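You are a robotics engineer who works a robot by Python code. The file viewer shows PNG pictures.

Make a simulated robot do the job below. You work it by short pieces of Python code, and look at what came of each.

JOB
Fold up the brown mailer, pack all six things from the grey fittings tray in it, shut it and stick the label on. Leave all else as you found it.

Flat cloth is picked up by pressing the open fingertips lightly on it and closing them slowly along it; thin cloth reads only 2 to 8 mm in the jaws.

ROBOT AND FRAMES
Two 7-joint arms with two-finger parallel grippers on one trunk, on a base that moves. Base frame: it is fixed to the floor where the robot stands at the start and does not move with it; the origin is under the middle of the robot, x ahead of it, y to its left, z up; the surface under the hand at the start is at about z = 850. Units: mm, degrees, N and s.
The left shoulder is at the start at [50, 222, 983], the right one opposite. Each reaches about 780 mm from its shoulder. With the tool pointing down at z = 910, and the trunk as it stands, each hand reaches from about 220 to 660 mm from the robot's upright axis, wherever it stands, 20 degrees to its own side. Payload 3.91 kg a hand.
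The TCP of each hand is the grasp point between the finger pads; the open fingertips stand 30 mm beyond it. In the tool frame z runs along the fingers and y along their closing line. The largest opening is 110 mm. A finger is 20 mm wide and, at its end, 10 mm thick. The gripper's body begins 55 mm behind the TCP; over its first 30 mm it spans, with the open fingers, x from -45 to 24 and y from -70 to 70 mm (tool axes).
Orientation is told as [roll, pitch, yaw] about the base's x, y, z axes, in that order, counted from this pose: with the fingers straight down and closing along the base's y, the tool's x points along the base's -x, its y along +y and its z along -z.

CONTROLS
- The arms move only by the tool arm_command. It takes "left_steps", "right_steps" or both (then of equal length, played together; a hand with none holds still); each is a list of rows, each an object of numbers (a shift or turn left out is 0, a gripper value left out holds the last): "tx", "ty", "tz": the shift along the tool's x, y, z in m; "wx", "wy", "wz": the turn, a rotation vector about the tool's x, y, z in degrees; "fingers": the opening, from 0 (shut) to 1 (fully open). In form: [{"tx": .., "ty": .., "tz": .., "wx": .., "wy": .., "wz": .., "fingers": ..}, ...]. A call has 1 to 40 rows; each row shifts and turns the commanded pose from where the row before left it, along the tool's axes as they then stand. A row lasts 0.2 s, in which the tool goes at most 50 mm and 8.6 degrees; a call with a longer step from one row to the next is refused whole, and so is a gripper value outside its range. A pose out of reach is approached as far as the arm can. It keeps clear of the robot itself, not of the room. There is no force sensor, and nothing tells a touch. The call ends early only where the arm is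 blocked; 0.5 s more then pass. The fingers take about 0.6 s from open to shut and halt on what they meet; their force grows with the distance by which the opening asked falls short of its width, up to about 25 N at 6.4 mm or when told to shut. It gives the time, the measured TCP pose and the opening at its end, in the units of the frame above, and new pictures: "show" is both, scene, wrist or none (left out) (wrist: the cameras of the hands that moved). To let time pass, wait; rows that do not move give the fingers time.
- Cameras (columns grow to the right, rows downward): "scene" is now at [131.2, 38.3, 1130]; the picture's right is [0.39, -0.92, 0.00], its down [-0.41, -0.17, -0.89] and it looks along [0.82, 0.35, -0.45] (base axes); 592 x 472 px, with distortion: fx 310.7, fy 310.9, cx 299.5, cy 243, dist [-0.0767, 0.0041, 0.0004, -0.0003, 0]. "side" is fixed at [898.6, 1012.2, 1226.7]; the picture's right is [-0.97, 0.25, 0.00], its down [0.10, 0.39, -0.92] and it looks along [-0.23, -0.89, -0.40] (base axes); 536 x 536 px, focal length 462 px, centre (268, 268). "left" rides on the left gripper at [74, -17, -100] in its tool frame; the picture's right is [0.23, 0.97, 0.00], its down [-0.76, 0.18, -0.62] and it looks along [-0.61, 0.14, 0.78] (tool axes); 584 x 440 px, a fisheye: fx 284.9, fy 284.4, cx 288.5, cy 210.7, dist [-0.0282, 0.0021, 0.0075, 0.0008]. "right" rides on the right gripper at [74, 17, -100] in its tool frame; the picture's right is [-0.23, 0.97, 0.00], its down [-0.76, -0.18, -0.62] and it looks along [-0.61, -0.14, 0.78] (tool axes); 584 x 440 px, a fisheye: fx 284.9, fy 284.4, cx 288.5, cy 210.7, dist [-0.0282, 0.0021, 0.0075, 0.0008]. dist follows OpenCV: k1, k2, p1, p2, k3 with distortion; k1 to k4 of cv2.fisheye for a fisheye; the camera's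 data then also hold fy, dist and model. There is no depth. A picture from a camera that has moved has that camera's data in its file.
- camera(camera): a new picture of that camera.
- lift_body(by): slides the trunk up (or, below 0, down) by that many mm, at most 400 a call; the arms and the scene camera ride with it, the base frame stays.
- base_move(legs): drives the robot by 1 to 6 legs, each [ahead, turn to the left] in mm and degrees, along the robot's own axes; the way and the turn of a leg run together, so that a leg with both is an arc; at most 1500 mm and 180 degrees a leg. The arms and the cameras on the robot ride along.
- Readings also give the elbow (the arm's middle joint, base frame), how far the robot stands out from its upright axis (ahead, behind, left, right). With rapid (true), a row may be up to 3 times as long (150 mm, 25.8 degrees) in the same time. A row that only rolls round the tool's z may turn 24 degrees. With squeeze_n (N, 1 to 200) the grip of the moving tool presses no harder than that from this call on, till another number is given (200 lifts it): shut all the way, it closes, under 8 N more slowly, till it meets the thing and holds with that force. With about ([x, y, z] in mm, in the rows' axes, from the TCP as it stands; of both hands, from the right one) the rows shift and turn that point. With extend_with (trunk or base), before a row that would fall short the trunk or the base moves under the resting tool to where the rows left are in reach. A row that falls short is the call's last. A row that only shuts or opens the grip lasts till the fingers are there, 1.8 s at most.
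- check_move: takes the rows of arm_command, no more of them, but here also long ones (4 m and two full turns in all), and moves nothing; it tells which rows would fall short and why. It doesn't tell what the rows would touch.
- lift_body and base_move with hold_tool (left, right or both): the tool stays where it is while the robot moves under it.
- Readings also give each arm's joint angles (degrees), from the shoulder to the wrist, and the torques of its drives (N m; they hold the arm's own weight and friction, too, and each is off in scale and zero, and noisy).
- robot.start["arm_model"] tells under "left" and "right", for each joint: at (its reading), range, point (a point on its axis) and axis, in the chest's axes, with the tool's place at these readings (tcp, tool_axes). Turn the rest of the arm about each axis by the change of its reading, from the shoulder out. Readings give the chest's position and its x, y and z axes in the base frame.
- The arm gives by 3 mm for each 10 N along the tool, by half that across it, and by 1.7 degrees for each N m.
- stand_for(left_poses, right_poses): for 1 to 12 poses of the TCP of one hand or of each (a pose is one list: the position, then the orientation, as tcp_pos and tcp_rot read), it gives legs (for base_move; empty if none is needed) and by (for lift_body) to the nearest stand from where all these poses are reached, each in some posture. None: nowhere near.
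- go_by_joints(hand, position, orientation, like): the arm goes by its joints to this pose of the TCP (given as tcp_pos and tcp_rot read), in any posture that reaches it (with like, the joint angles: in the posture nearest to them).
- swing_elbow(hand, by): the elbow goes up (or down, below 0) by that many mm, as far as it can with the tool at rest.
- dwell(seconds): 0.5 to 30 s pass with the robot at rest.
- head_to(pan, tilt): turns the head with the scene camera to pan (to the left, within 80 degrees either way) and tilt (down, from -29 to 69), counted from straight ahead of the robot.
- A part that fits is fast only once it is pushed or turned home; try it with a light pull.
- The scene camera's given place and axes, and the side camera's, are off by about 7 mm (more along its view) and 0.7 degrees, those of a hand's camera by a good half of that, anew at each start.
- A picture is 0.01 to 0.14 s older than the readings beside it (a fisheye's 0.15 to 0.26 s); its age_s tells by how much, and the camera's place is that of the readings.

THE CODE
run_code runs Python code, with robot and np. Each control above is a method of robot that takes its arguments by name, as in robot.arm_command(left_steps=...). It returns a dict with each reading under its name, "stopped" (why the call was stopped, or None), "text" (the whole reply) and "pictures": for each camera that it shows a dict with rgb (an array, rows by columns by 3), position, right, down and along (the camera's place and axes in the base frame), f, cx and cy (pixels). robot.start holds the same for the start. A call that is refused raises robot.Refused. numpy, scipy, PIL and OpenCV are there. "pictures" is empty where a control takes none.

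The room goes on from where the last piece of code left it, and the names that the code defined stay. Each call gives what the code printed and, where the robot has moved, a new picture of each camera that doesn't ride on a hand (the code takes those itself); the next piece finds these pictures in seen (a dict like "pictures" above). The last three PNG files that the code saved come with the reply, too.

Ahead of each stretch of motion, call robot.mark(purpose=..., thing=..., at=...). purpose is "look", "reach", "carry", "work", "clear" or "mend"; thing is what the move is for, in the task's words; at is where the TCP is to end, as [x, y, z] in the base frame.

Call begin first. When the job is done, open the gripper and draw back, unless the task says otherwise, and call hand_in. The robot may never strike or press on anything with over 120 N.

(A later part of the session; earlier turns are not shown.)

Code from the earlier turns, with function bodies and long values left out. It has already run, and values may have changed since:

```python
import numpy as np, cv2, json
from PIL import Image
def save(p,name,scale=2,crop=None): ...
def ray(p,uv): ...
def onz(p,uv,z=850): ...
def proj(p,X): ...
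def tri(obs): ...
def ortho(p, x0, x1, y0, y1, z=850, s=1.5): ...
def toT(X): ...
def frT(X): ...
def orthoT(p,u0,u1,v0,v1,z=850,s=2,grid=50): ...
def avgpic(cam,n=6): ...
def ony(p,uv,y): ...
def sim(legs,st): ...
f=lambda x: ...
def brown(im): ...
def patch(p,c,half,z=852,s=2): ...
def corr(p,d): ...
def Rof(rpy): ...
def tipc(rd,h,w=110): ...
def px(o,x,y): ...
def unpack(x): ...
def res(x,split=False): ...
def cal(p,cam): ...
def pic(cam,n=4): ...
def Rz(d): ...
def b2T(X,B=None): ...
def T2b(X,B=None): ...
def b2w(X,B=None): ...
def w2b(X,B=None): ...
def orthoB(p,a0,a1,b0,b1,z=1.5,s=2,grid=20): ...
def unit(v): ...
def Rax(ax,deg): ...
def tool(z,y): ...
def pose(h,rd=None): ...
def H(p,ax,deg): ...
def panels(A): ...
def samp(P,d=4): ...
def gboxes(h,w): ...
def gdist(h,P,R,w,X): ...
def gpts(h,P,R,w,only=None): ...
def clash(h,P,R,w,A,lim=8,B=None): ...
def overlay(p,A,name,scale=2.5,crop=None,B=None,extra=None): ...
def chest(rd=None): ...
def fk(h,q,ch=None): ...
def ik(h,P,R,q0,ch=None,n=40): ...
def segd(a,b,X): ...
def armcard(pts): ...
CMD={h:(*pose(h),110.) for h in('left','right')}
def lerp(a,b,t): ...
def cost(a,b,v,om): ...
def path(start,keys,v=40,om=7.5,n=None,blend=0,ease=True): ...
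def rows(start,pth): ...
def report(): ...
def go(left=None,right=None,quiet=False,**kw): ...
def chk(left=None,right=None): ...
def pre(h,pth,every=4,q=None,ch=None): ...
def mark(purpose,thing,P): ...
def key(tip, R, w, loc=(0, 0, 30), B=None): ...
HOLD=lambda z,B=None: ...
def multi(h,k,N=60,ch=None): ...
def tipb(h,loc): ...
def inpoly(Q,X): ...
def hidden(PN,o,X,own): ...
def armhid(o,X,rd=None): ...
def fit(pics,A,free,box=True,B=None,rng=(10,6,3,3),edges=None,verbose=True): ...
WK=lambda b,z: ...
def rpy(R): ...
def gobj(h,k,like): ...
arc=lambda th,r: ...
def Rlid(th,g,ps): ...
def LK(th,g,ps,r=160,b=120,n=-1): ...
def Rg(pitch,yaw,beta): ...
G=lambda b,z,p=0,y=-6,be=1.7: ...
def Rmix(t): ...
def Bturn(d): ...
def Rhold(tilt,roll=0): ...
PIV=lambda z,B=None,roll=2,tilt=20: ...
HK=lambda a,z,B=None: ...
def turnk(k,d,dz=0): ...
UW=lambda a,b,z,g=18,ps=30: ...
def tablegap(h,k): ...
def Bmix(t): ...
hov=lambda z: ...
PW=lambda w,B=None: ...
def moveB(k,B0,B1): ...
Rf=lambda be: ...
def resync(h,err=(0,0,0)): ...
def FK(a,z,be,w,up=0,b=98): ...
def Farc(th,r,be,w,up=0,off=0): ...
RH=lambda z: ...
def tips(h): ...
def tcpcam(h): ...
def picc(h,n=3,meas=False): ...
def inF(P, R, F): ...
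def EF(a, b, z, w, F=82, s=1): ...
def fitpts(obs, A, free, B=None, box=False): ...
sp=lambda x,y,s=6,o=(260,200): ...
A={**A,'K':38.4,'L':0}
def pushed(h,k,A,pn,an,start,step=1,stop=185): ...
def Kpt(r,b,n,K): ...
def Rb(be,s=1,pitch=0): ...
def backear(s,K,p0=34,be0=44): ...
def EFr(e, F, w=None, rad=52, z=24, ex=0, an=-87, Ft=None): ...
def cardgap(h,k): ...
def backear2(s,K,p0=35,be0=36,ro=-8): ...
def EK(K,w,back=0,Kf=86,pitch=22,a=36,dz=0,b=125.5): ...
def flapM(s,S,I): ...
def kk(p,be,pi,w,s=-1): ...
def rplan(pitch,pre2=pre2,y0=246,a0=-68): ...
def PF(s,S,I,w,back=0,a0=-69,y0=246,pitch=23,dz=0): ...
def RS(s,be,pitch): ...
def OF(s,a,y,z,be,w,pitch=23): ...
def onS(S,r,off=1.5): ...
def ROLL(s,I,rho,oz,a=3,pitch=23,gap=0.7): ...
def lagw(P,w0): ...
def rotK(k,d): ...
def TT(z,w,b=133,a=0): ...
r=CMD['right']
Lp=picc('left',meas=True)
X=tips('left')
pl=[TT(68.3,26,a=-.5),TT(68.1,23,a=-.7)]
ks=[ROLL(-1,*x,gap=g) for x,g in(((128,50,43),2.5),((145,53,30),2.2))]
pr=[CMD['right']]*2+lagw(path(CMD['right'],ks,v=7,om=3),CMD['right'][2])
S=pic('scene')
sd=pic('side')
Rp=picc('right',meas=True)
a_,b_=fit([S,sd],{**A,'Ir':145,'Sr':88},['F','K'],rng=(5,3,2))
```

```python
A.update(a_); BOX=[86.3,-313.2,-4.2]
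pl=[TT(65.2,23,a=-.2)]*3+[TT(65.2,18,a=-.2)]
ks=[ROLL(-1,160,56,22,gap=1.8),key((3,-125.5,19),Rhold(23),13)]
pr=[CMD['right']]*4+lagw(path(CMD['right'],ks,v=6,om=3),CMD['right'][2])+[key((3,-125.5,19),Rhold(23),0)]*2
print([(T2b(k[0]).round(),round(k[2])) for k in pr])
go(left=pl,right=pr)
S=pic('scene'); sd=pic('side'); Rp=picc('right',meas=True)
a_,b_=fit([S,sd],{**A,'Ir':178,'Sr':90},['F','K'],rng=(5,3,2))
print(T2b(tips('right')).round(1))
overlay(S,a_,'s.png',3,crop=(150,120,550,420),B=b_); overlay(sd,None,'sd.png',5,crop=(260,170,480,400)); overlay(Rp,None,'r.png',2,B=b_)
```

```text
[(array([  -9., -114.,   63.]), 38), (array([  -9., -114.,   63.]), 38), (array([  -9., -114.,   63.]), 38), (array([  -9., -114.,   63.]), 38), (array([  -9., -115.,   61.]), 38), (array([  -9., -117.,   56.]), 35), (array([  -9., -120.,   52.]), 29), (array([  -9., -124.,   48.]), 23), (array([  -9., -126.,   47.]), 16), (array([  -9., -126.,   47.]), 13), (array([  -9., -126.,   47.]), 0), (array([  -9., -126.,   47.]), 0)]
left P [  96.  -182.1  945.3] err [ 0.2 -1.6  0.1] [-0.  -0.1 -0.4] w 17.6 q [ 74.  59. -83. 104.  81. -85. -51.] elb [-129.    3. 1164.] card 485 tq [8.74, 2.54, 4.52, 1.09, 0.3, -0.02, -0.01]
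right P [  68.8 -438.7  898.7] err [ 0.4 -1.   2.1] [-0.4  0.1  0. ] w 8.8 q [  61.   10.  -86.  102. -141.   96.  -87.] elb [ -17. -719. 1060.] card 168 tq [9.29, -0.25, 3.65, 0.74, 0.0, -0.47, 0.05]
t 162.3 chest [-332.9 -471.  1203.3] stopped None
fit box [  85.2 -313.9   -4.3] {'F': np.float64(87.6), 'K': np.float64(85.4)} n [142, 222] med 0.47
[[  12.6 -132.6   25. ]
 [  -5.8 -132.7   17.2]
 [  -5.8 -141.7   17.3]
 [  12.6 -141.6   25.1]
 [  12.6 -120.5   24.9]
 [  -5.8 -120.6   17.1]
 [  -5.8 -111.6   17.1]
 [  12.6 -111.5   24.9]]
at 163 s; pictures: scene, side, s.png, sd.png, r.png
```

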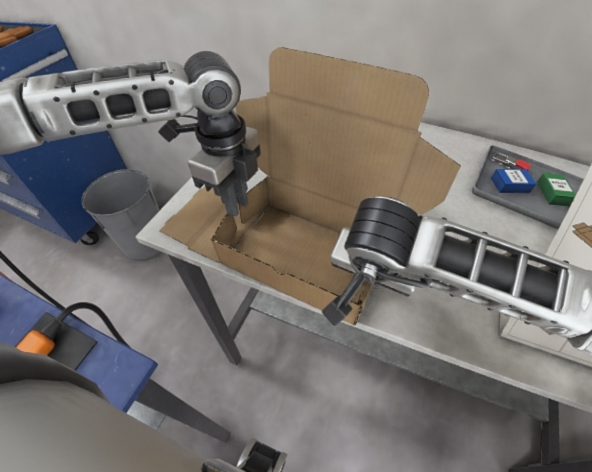

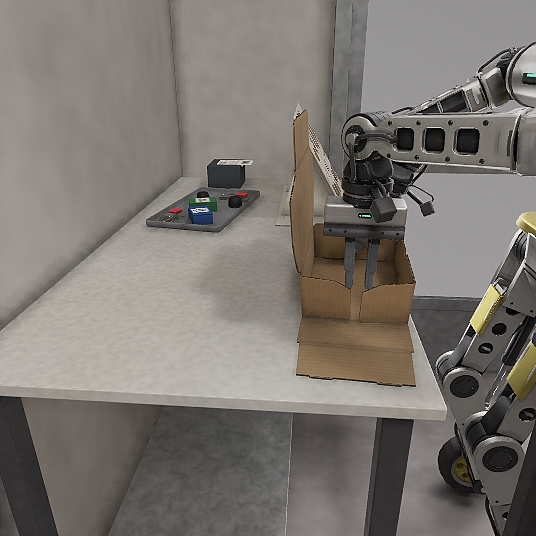

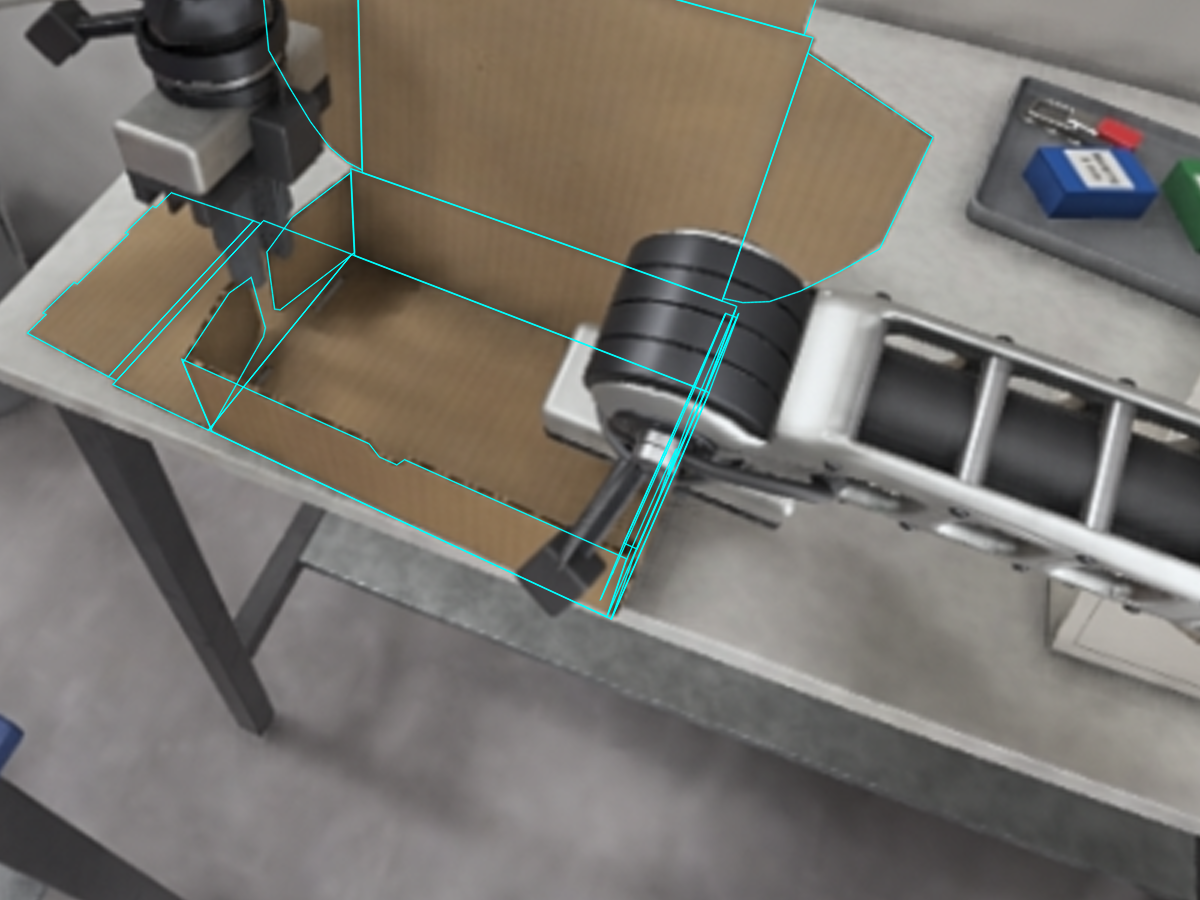

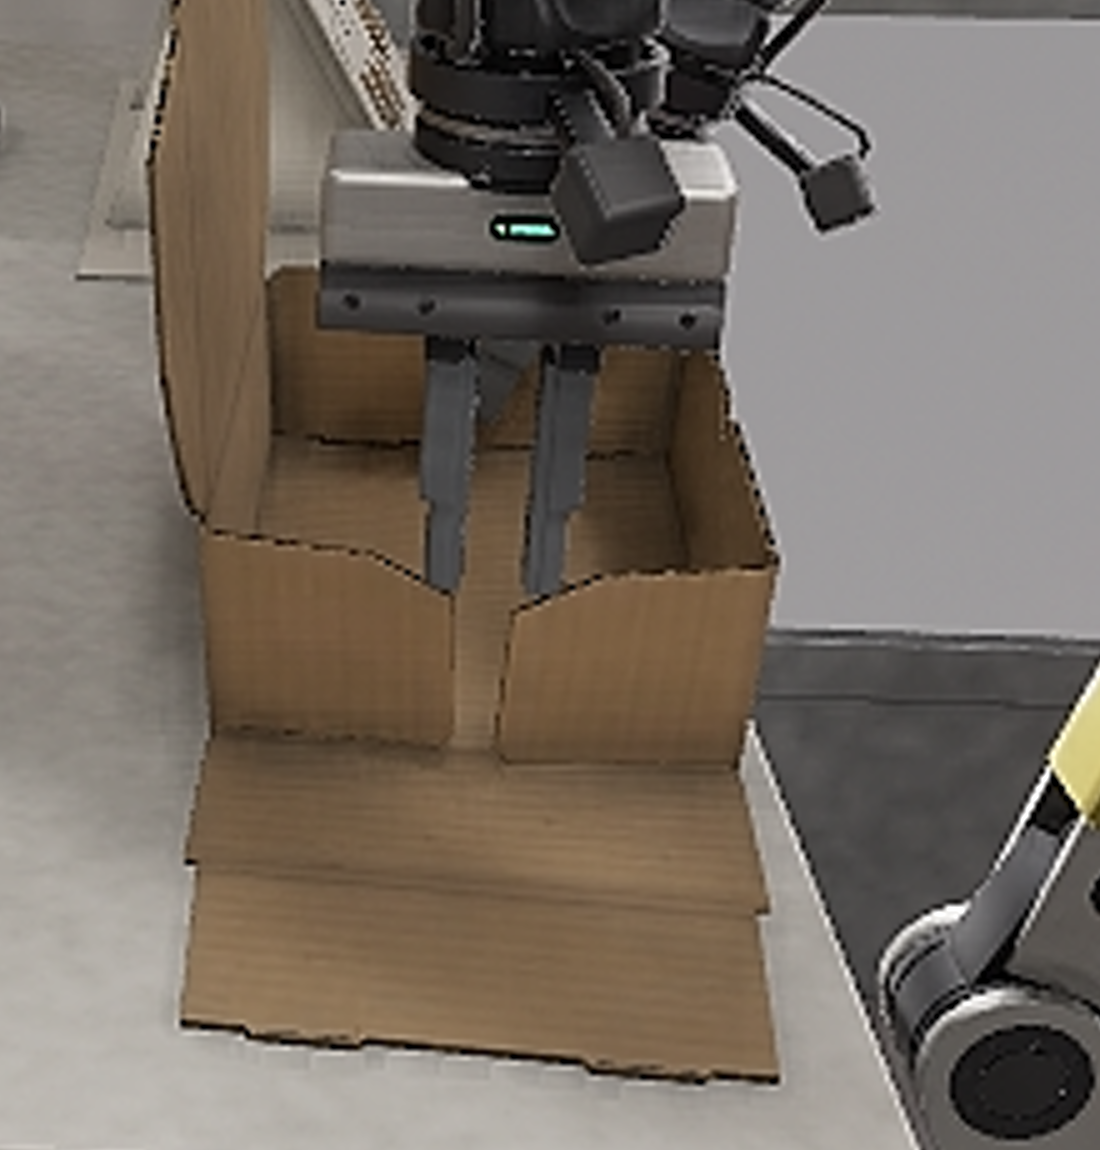

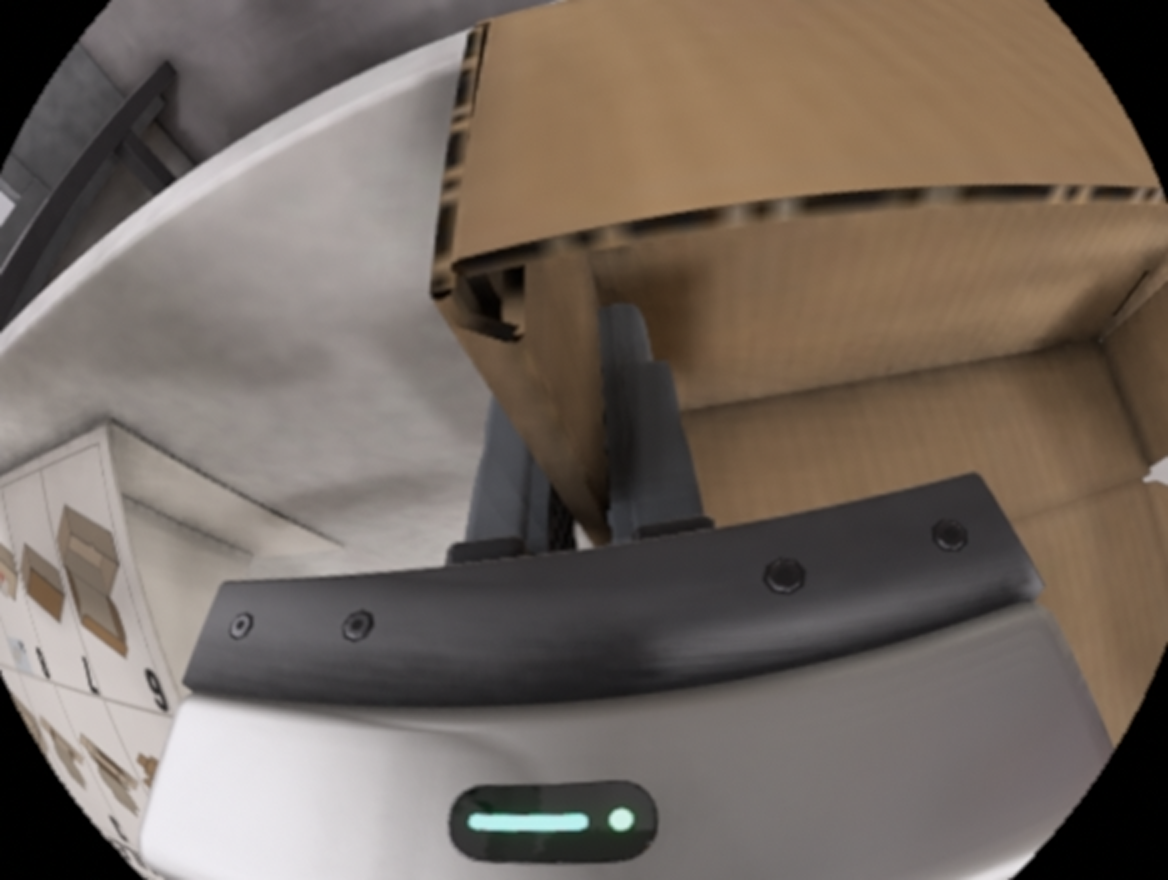

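```python
A.update(a_); BOX=list(b_); sd0=pic('side',8); Rp0=Rp
r=CMD['right']; pr=[(r[0]+[0,0,-d],r[1],0.) for d in (3,6)]
mark('work','right inner wall of the mailer, tabs pressed into their slots',pr[-1][0]); go(right=pr)
sd=pic('side',8); Rp=picc('right',meas=True)
Image.fromarray(np.vstack([overlay(p,None,None,10,crop=(305,218,405,272)) for p in (sd0,sd)])).save('sd.png')
Image.fromarray(np.hstack([overlay(p,None,None,5,crop=(200,100,360,280)) for p in (Rp0,Rp)])).save('r.png')
```

```text
left P [  95.8 -182.3  945.2] err [-0.  -1.7  0. ] [-0.  -0.3 -0.3] w 17.4 q [ 74.  59. -83. 104.  81. -85. -51.] elb [-129.    3. 1164.] card 486 tq [8.89, 2.14, 4.5, 1.19, 0.46, -0.17, 0.0]
right P [  68.8 -438.8  898.4] err [ 0.4 -1.1  7.8] [-0.4  0.1  0. ] w 8.8 q [  61.   10.  -86.  102. -141.   96.  -87.] elb [ -17. -719. 1060.] card 168 tq [3.14, -0.1, 0.06, -0.02, 0.96, -1.05, 0.1]
t 163.4 chest [-333.2 -471.3 1203.5] stopped None
at 163 s; pictures: scene, side, sd.png, r.png
```

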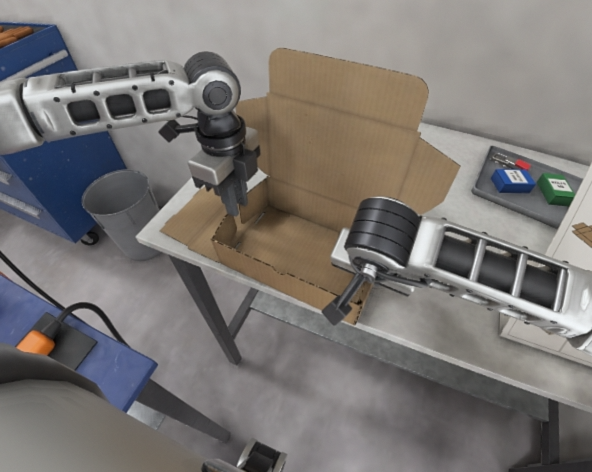

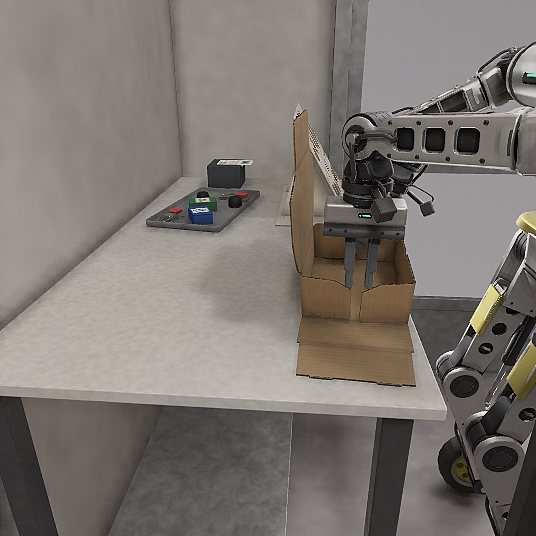

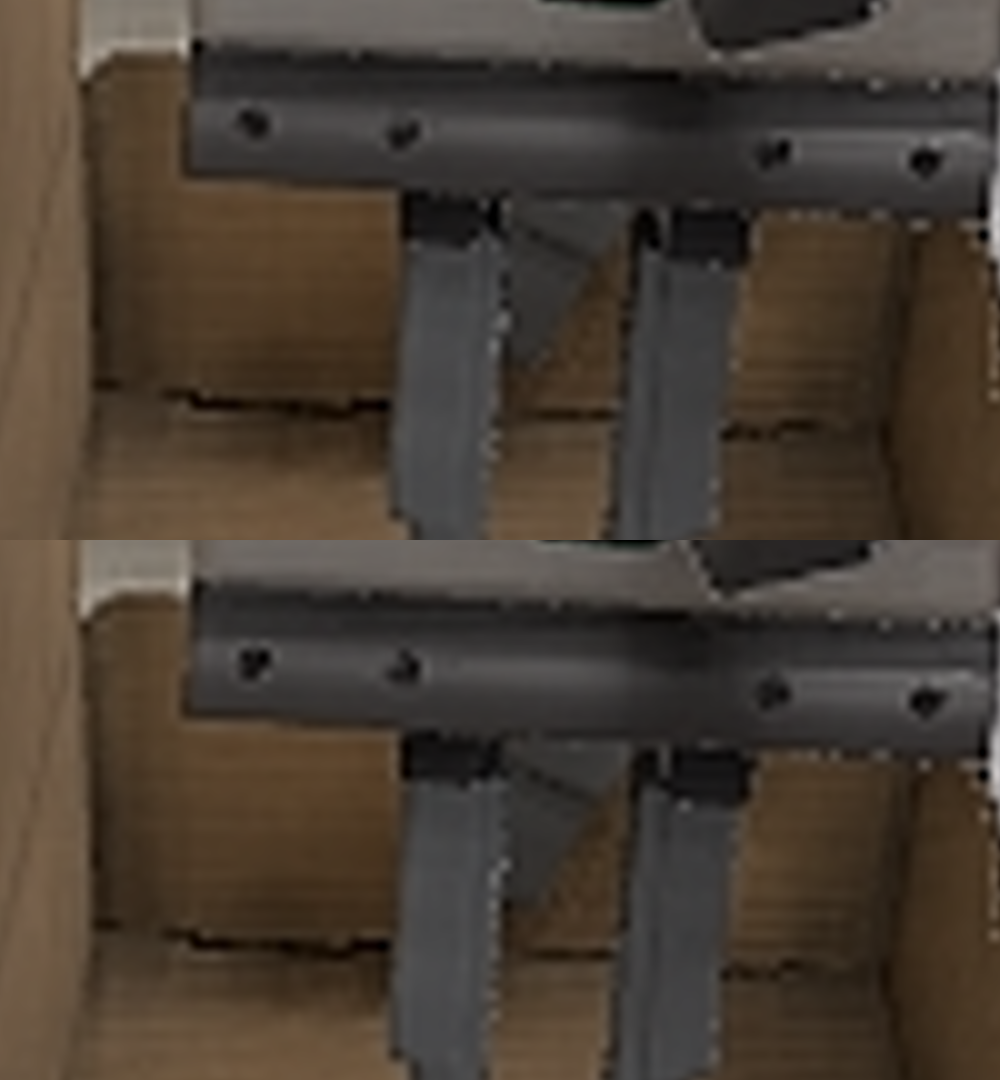

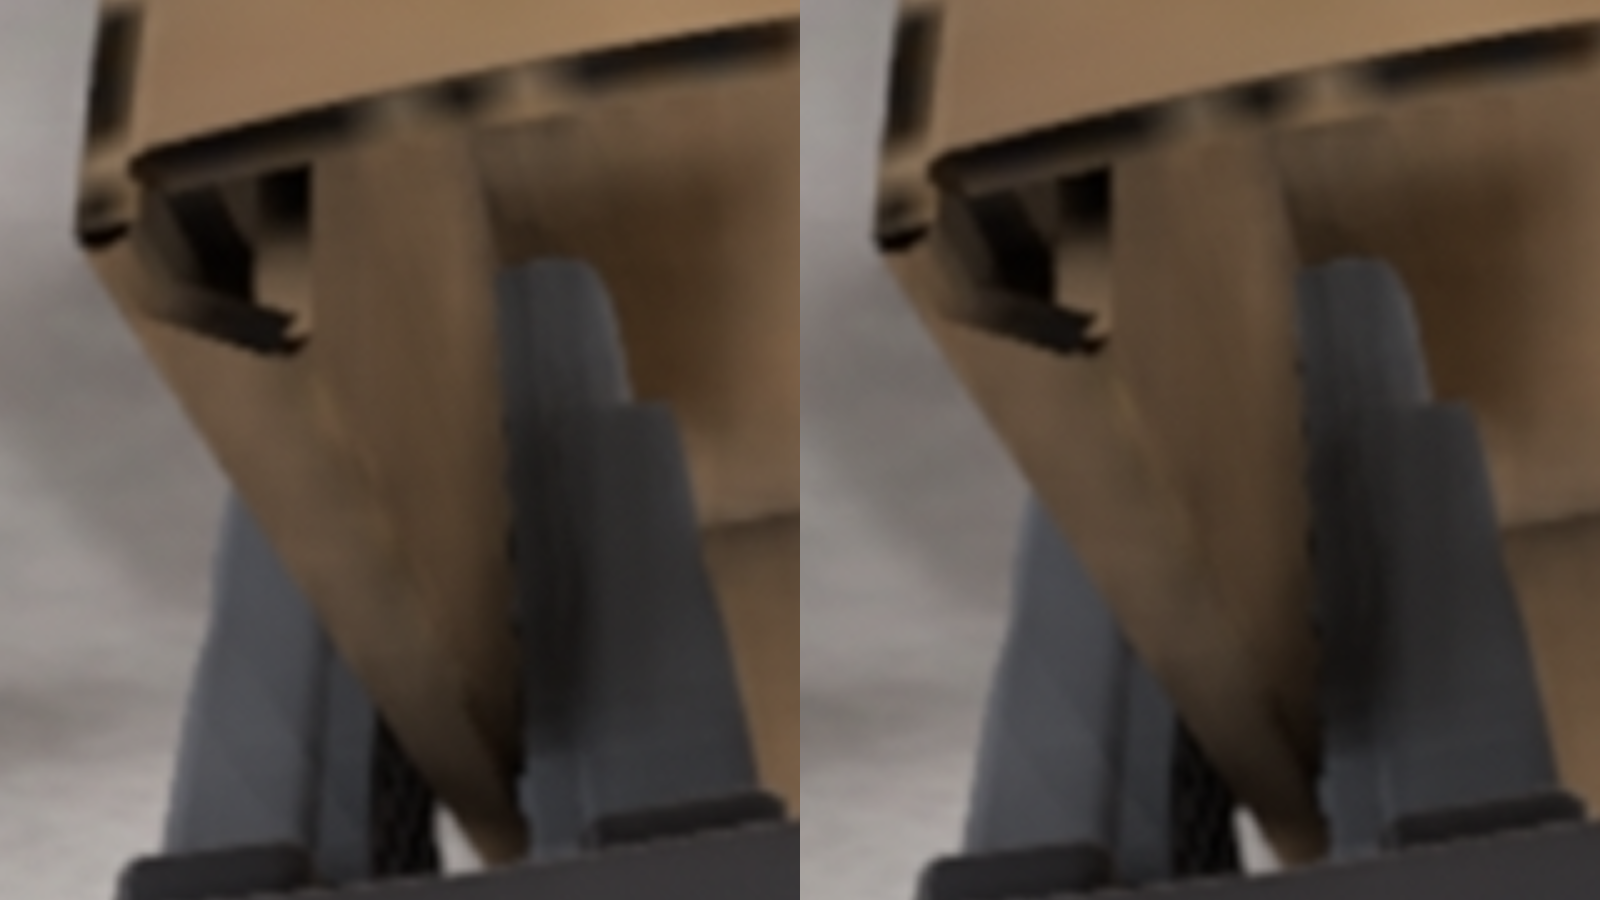

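```python
def ona(p,uv,val,ax=0,B=None):
    o=w2b(np.array(p['position']),B); d=w2b(np.array(p['position'])+ray(p,uv),B)-o
    return o+d*((val-o[ax])/d[:,ax])[:,None]
px=lambda x,y:(200+(x+.5)/5-.5,100+(y+.5)/5-.5)
print('outer top',ona(Rp0,[px(78,243),px(135,228)],-82.5).round(1))
print('rim',ona(Rp0,[px(130,305),px(150,320),px(285,355),px(312,340),px(295,315),px(312,170)],-79).round(1))
print('front wall top',ona(Rp0,[px(130,160),px(160,195)],-84.5).round(1))
ps=lambda x,y:(305+(x+.5)/10-.5,218+(y+.5)/10-.5)
print('side: top',ona(sd0,[ps(130,52),ps(180,55)],-124,1).round(1),'bottom',ona(sd0,[ps(130,388),ps(200,403),ps(320,410),ps(370,405),ps(560,414),ps(760,434)],-120.5,1).round(1))
Ax={**A,'Sr':88,'Ir':180,'Fr':90,'Kr':90}
overlay(sd0,Ax,'sd.png',10,crop=(305,218,405,272)); overlay(Rp0,Ax,'r.png',5,crop=(200,10,400,280))
```

```text
outer top [[ -82.5 -127.7   77.9]
 [ -82.5 -125.6   77.8]]
rim [[ -79.  -127.1   78.1]
 [ -79.  -126.3   79. ]
 [ -79.  -121.4   81.8]
 [ -79.  -120.4   81.4]
 [ -79.  -121.    80.1]
 [ -79.  -120.3   73.4]]
front wall top [[ -84.5 -125.1   76.6]
 [ -84.5 -123.9   78.6]]
side: top [[  77.5 -124.    77.7]
 [  67.4 -124.    77.6]] bottom [[  74.3 -120.5    5.5]
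 [  59.6 -120.5    3.1]
 [  34.8 -120.5    3.1]
 [  24.7 -120.5    5. ]
 [ -14.  -120.5    5.5]
 [ -54.4 -120.5    3.8]]
at 163 s; pictures: sd.png, r.png
```

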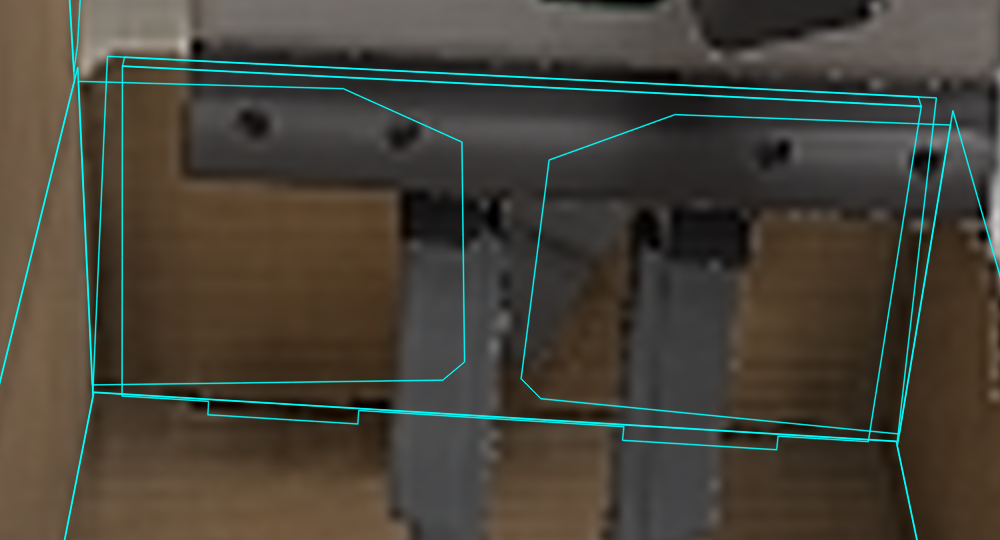

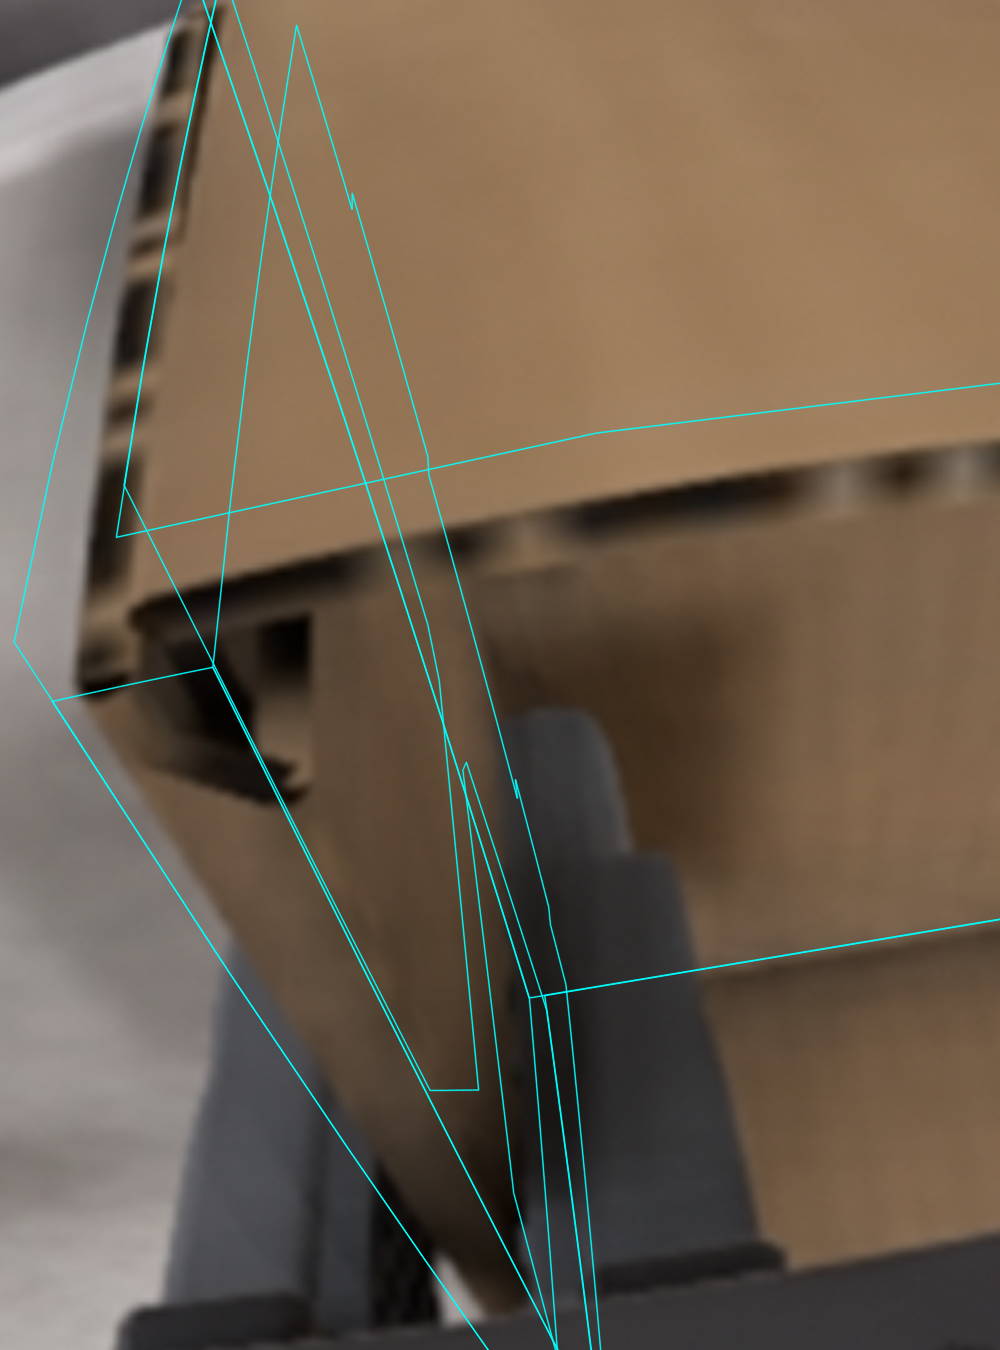

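```python
BOX=[85.0,-313.9,-4.3]; b0=T2b(CMD['right'][0]+CMD['right'][1]@[0,0,30]); print(b0)
def PR(z,p,w,a=b0[0]): return key((a,b0[1]-0.5,z),Rhold(p),w)
pr=[PR(16,23,6.6),PR(15,25,6.6),PR(12,27.5,6.6),PR(9,29,6.6),PR(6.5,29,6.6)]
print(clash('right',*PR(13,29,9),{**A,'Sr':90,'Ir':180,'Kr':90,'Fr':90},8),chk(right=pr))
go(right=pr)
sd=pic('side',8); Rp=picc('right',meas=True); print(T2b(tips('right')).round(1)[[0,1,4,5]])
Image.fromarray(np.vstack([overlay(p,None,None,10,crop=(305,218,405,272)) for p in (sd0,sd)])).save('sd.png')
overlay(Rp,None,'r.png',3,crop=(130,60,480,340))
```

```text
[   4.5 -124.7   13. ]
['B/tip+:7', 'Fr/fin-:4', 'Kr/tip-:4', 'Sr/body:1', 'Rr/body:1', 'Ir/body:1'] every row is in reach
left P [  95.4 -182.3  945.1] err [-0.4 -1.8 -0.1] [-0.1  0.1 -0.3] w 17.6 q [ 74.  59. -83. 104.  81. -85. -51.] elb [-129.    3. 1164.] card 487 tq [9.61, 2.33, 4.53, 0.78, 0.09, 0.01, -0.04]
right P [  66.2 -437.4  890.4] err [0.6 0.6 7.7] [-0.3  0.3  0.1] w 8.9 q [  63.   10.  -93.  104. -146.   94.  -81.] elb [ -13. -716. 1069.] card 170 tq [3.66, 0.79, -0.1, 1.0, 1.26, -0.34, 0.09]
t 165.0 chest [-333.2 -469.7 1204.2] stopped None
[[  13.7 -130.7   18.9]
 [  -3.8 -130.8    9.3]
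 [  13.7 -118.5   18.9]
 [  -3.9 -118.6    9.2]]
at 165 s; pictures: scene, side, sd.png, r.png
```

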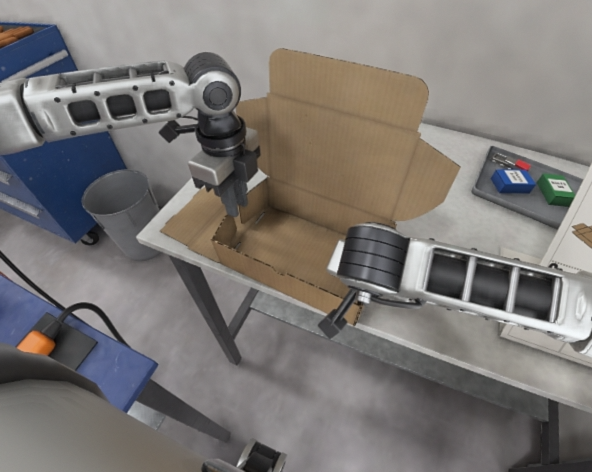

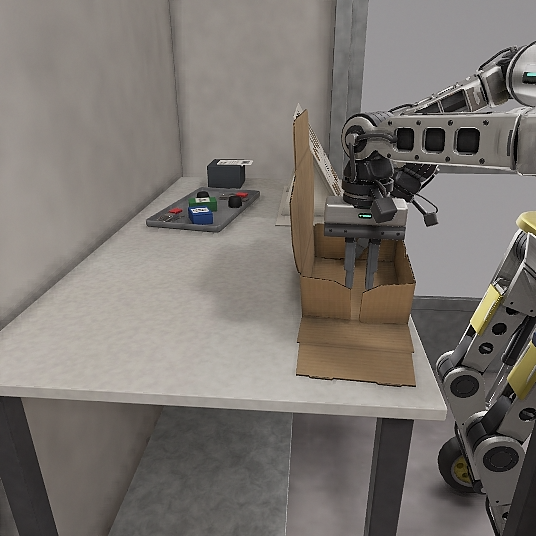

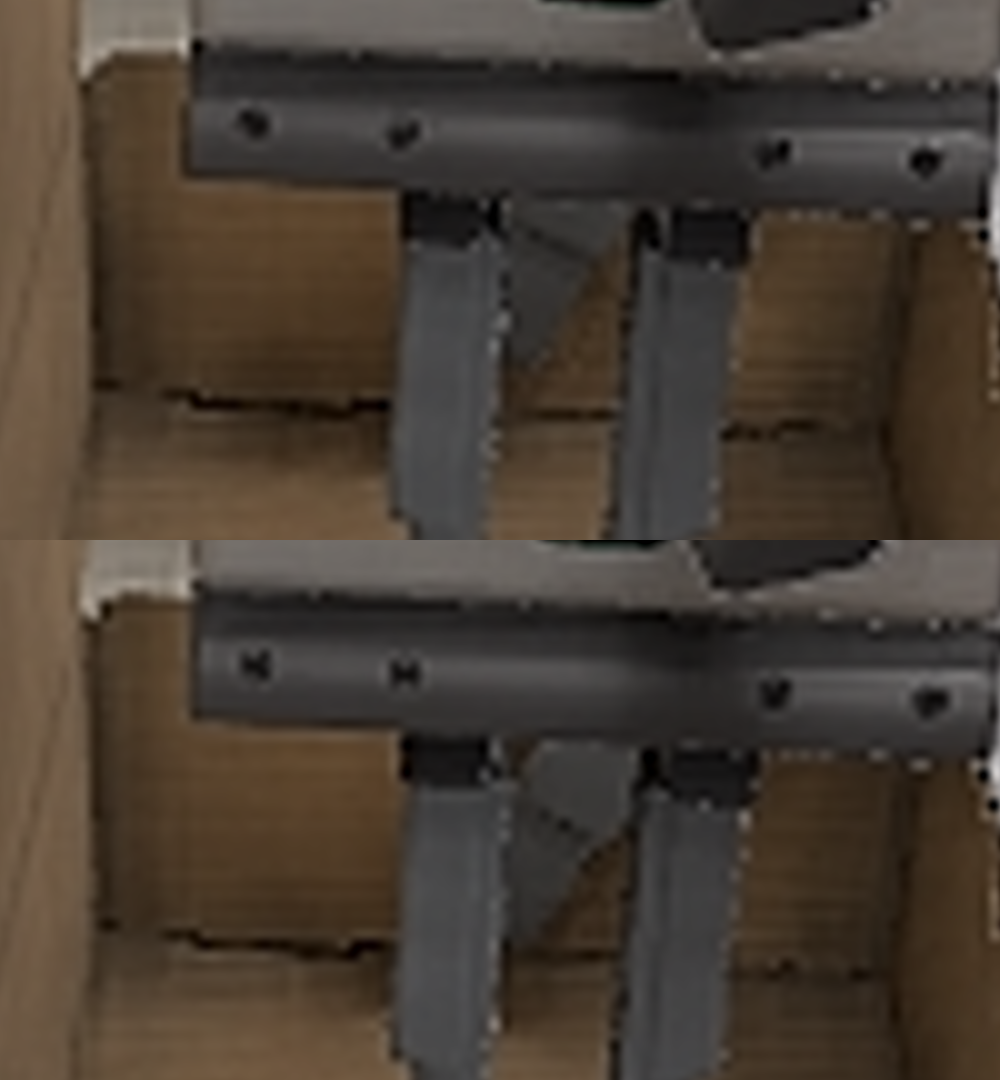

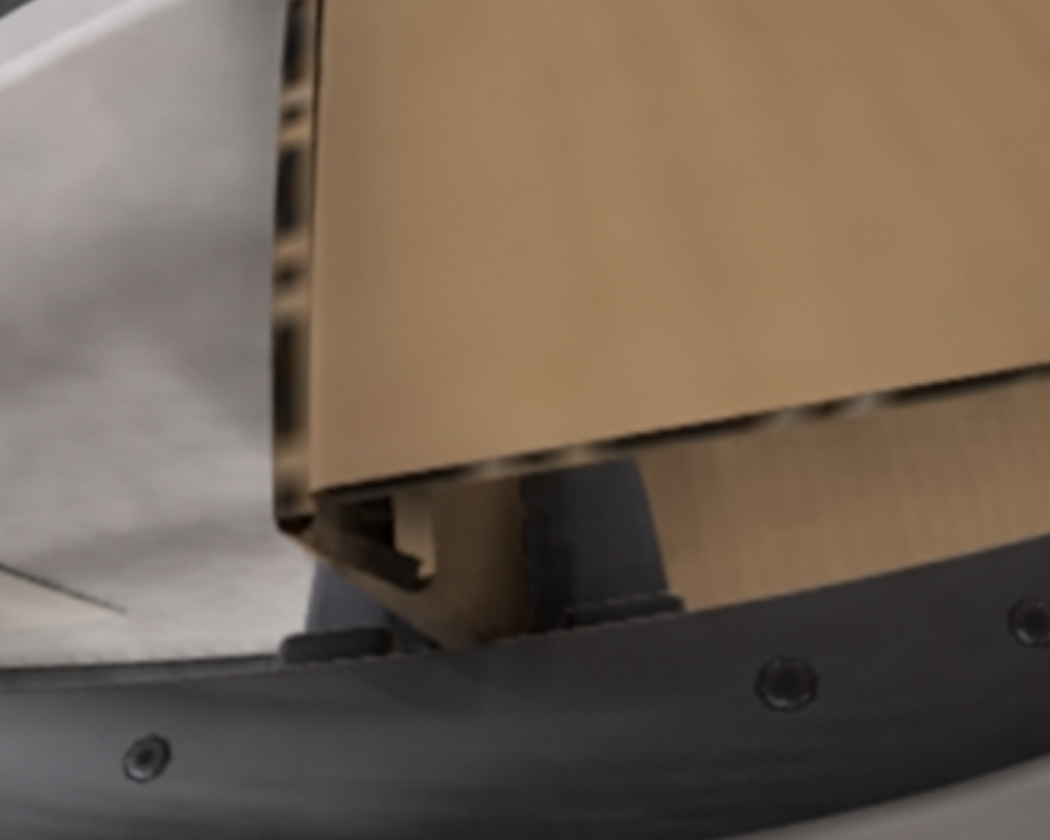

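```python
Lq=picc('left',10,meas=True)
im=orthoB(Lq,-90,90,110,290,z=2.4,s=5,grid=10); Image.fromarray(im).save('l.png')
g=orthoB(Lq,20,75,190,220,z=2.4,s=8,grid=0).astype(float).mean((0,2))
print([(round(220-i/8,1),round(v,1)) for i,v in enumerate(g) if i%4==0])
save(Lq,'l2.png',2)
```

```text
[(220.0, np.float64(134.0)), (219.5, np.float64(133.7)), (219.0, np.float64(133.3)), (218.5, np.float64(132.7)), (218.0, np.float64(132.0)), (217.5, np.float64(131.2)), (217.0, np.float64(130.4)), (216.5, np.float64(129.7)), (216.0, np.float64(129.0)), (215.5, np.float64(128.3)), (215.0, np.float64(127.8)), (214.5, np.float64(127.1)), (214.0, np.float64(126.4)), (213.5, np.float64(125.6)), (213.0, np.float64(124.6)), (212.5, np.float64(123.6)), (212.0, np.float64(122.3)), (211.5, np.float64(120.7)), (211.0, np.float64(118.9)), (210.5, np.float64(116.7)), (210.0, np.float64(114.2)), (209.5, np.float64(112.4)), (209.0, np.float64(112.4)), (208.5, np.float64(114.1)), (208.0, np.float64(116.4)), (207.5, np.float64(118.2)), (207.0, np.float64(118.9)), (206.5, np.float64(118.9)), (206.0, np.float64(118.5)), (205.5, np.float64(117.9)), (205.0, np.float64(117.0)), (204.5, np.float64(115.8)), (204.0, np.float64(114.4)), (203.5, np.float64(113.3)), (203.0, np.float64(112.6)), (202.5, np.float64(113.0)), (202.0, np.float64(114.4)), (201.5, np.float64(116.2)), (201.0, np.float64(117.9)), (200.5, np.float64(119.0)), (200.0, np.float64(119.8)), (199.5, np.float64(120.4)), (199.0, np.float64(121.0)), (198.5, np.float64(121.7)), (198.0, np.float64(122.5)), (197.5, np.float64(123.3)), (197.0, np.float64(124.0)), (196.5, np.float64(124.6)), (196.0, np.float64(125.0)), (195.5, np.float64(125.4)), (195.0, np.float64(125.8)), (194.5, np.float64(126.0)), (194.0, np.float64(126.0)), (193.5, np.float64(125.7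)), (193.0, np.float64(125.4)), (192.5, np.float64(125.1)), (192.0, np.float64(124.7)), (191.5, np.float64(124.1)), (191.0, np.float64(123.6)), (190.5, np.float64(123.1))]
at 165 s; pictures: l.png, l2.png
```

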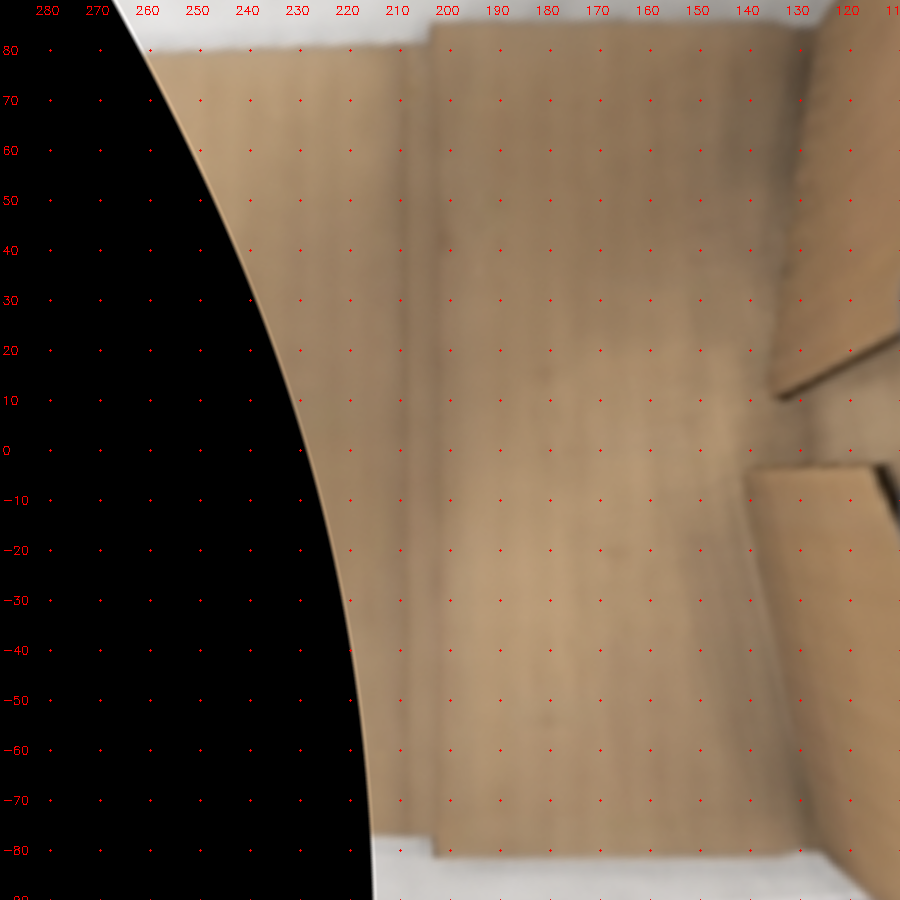

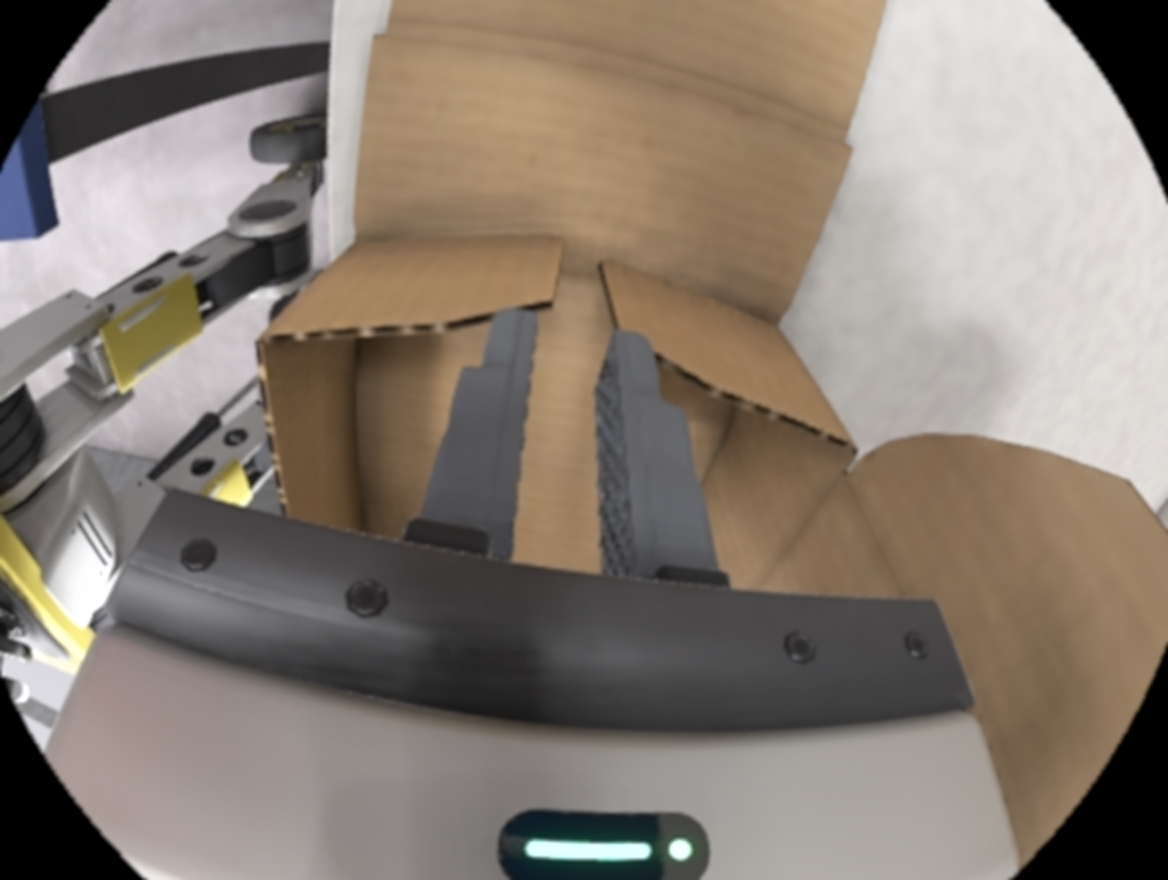

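```python
Rp1=Rp; sd1=sd
go(right=[PR(4,29,6.6),PR(1.5,29,6.6)])
sd=pic('side',8); Rp=picc('right',meas=True); print(T2b(tips('right')).round(1)[[0,1,4,5]])
Image.fromarray(np.vstack([overlay(p,None,None,10,crop=(305,218,405,272)) for p in (sd1,sd)])).save('sd.png')
Image.fromarray(np.hstack([overlay(p,None,None,5,crop=(200,180,360,300)) for p in (Rp1,Rp)])).save('r.png')
```

```text
left P [  95.5 -182.6  945.1] err [-0.3 -2.  -0.1] [-0.1  0.  -0.4] w 17.4 q [ 74.  59. -83. 104.  81. -85. -51.] elb [-129.    3. 1164.] card 486 tq [9.36, 2.28, 4.49, 1.11, 0.22, -0.08, 0.04]
right P [  66.  -437.8  890. ] err [ 0.5  0.2 12.3] [-0.3  0.7  0.1] w 9.3 q [  63.   10.  -93.  103. -145.   94.  -81.] elb [ -13. -716. 1069.] card 170 tq [0.35, -0.51, -2.29, -0.38, 1.73, -1.01, 0.04]
t 165.6 chest [-333.6 -470.  1204.3] stopped None
[[  13.4 -131.3   18.4]
 [  -4.2 -131.4    8.9]
 [  13.4 -118.7   18.3]
 [  -4.2 -118.8    8.8]]
at 167 s; pictures: scene, side, sd.png, r.png
```

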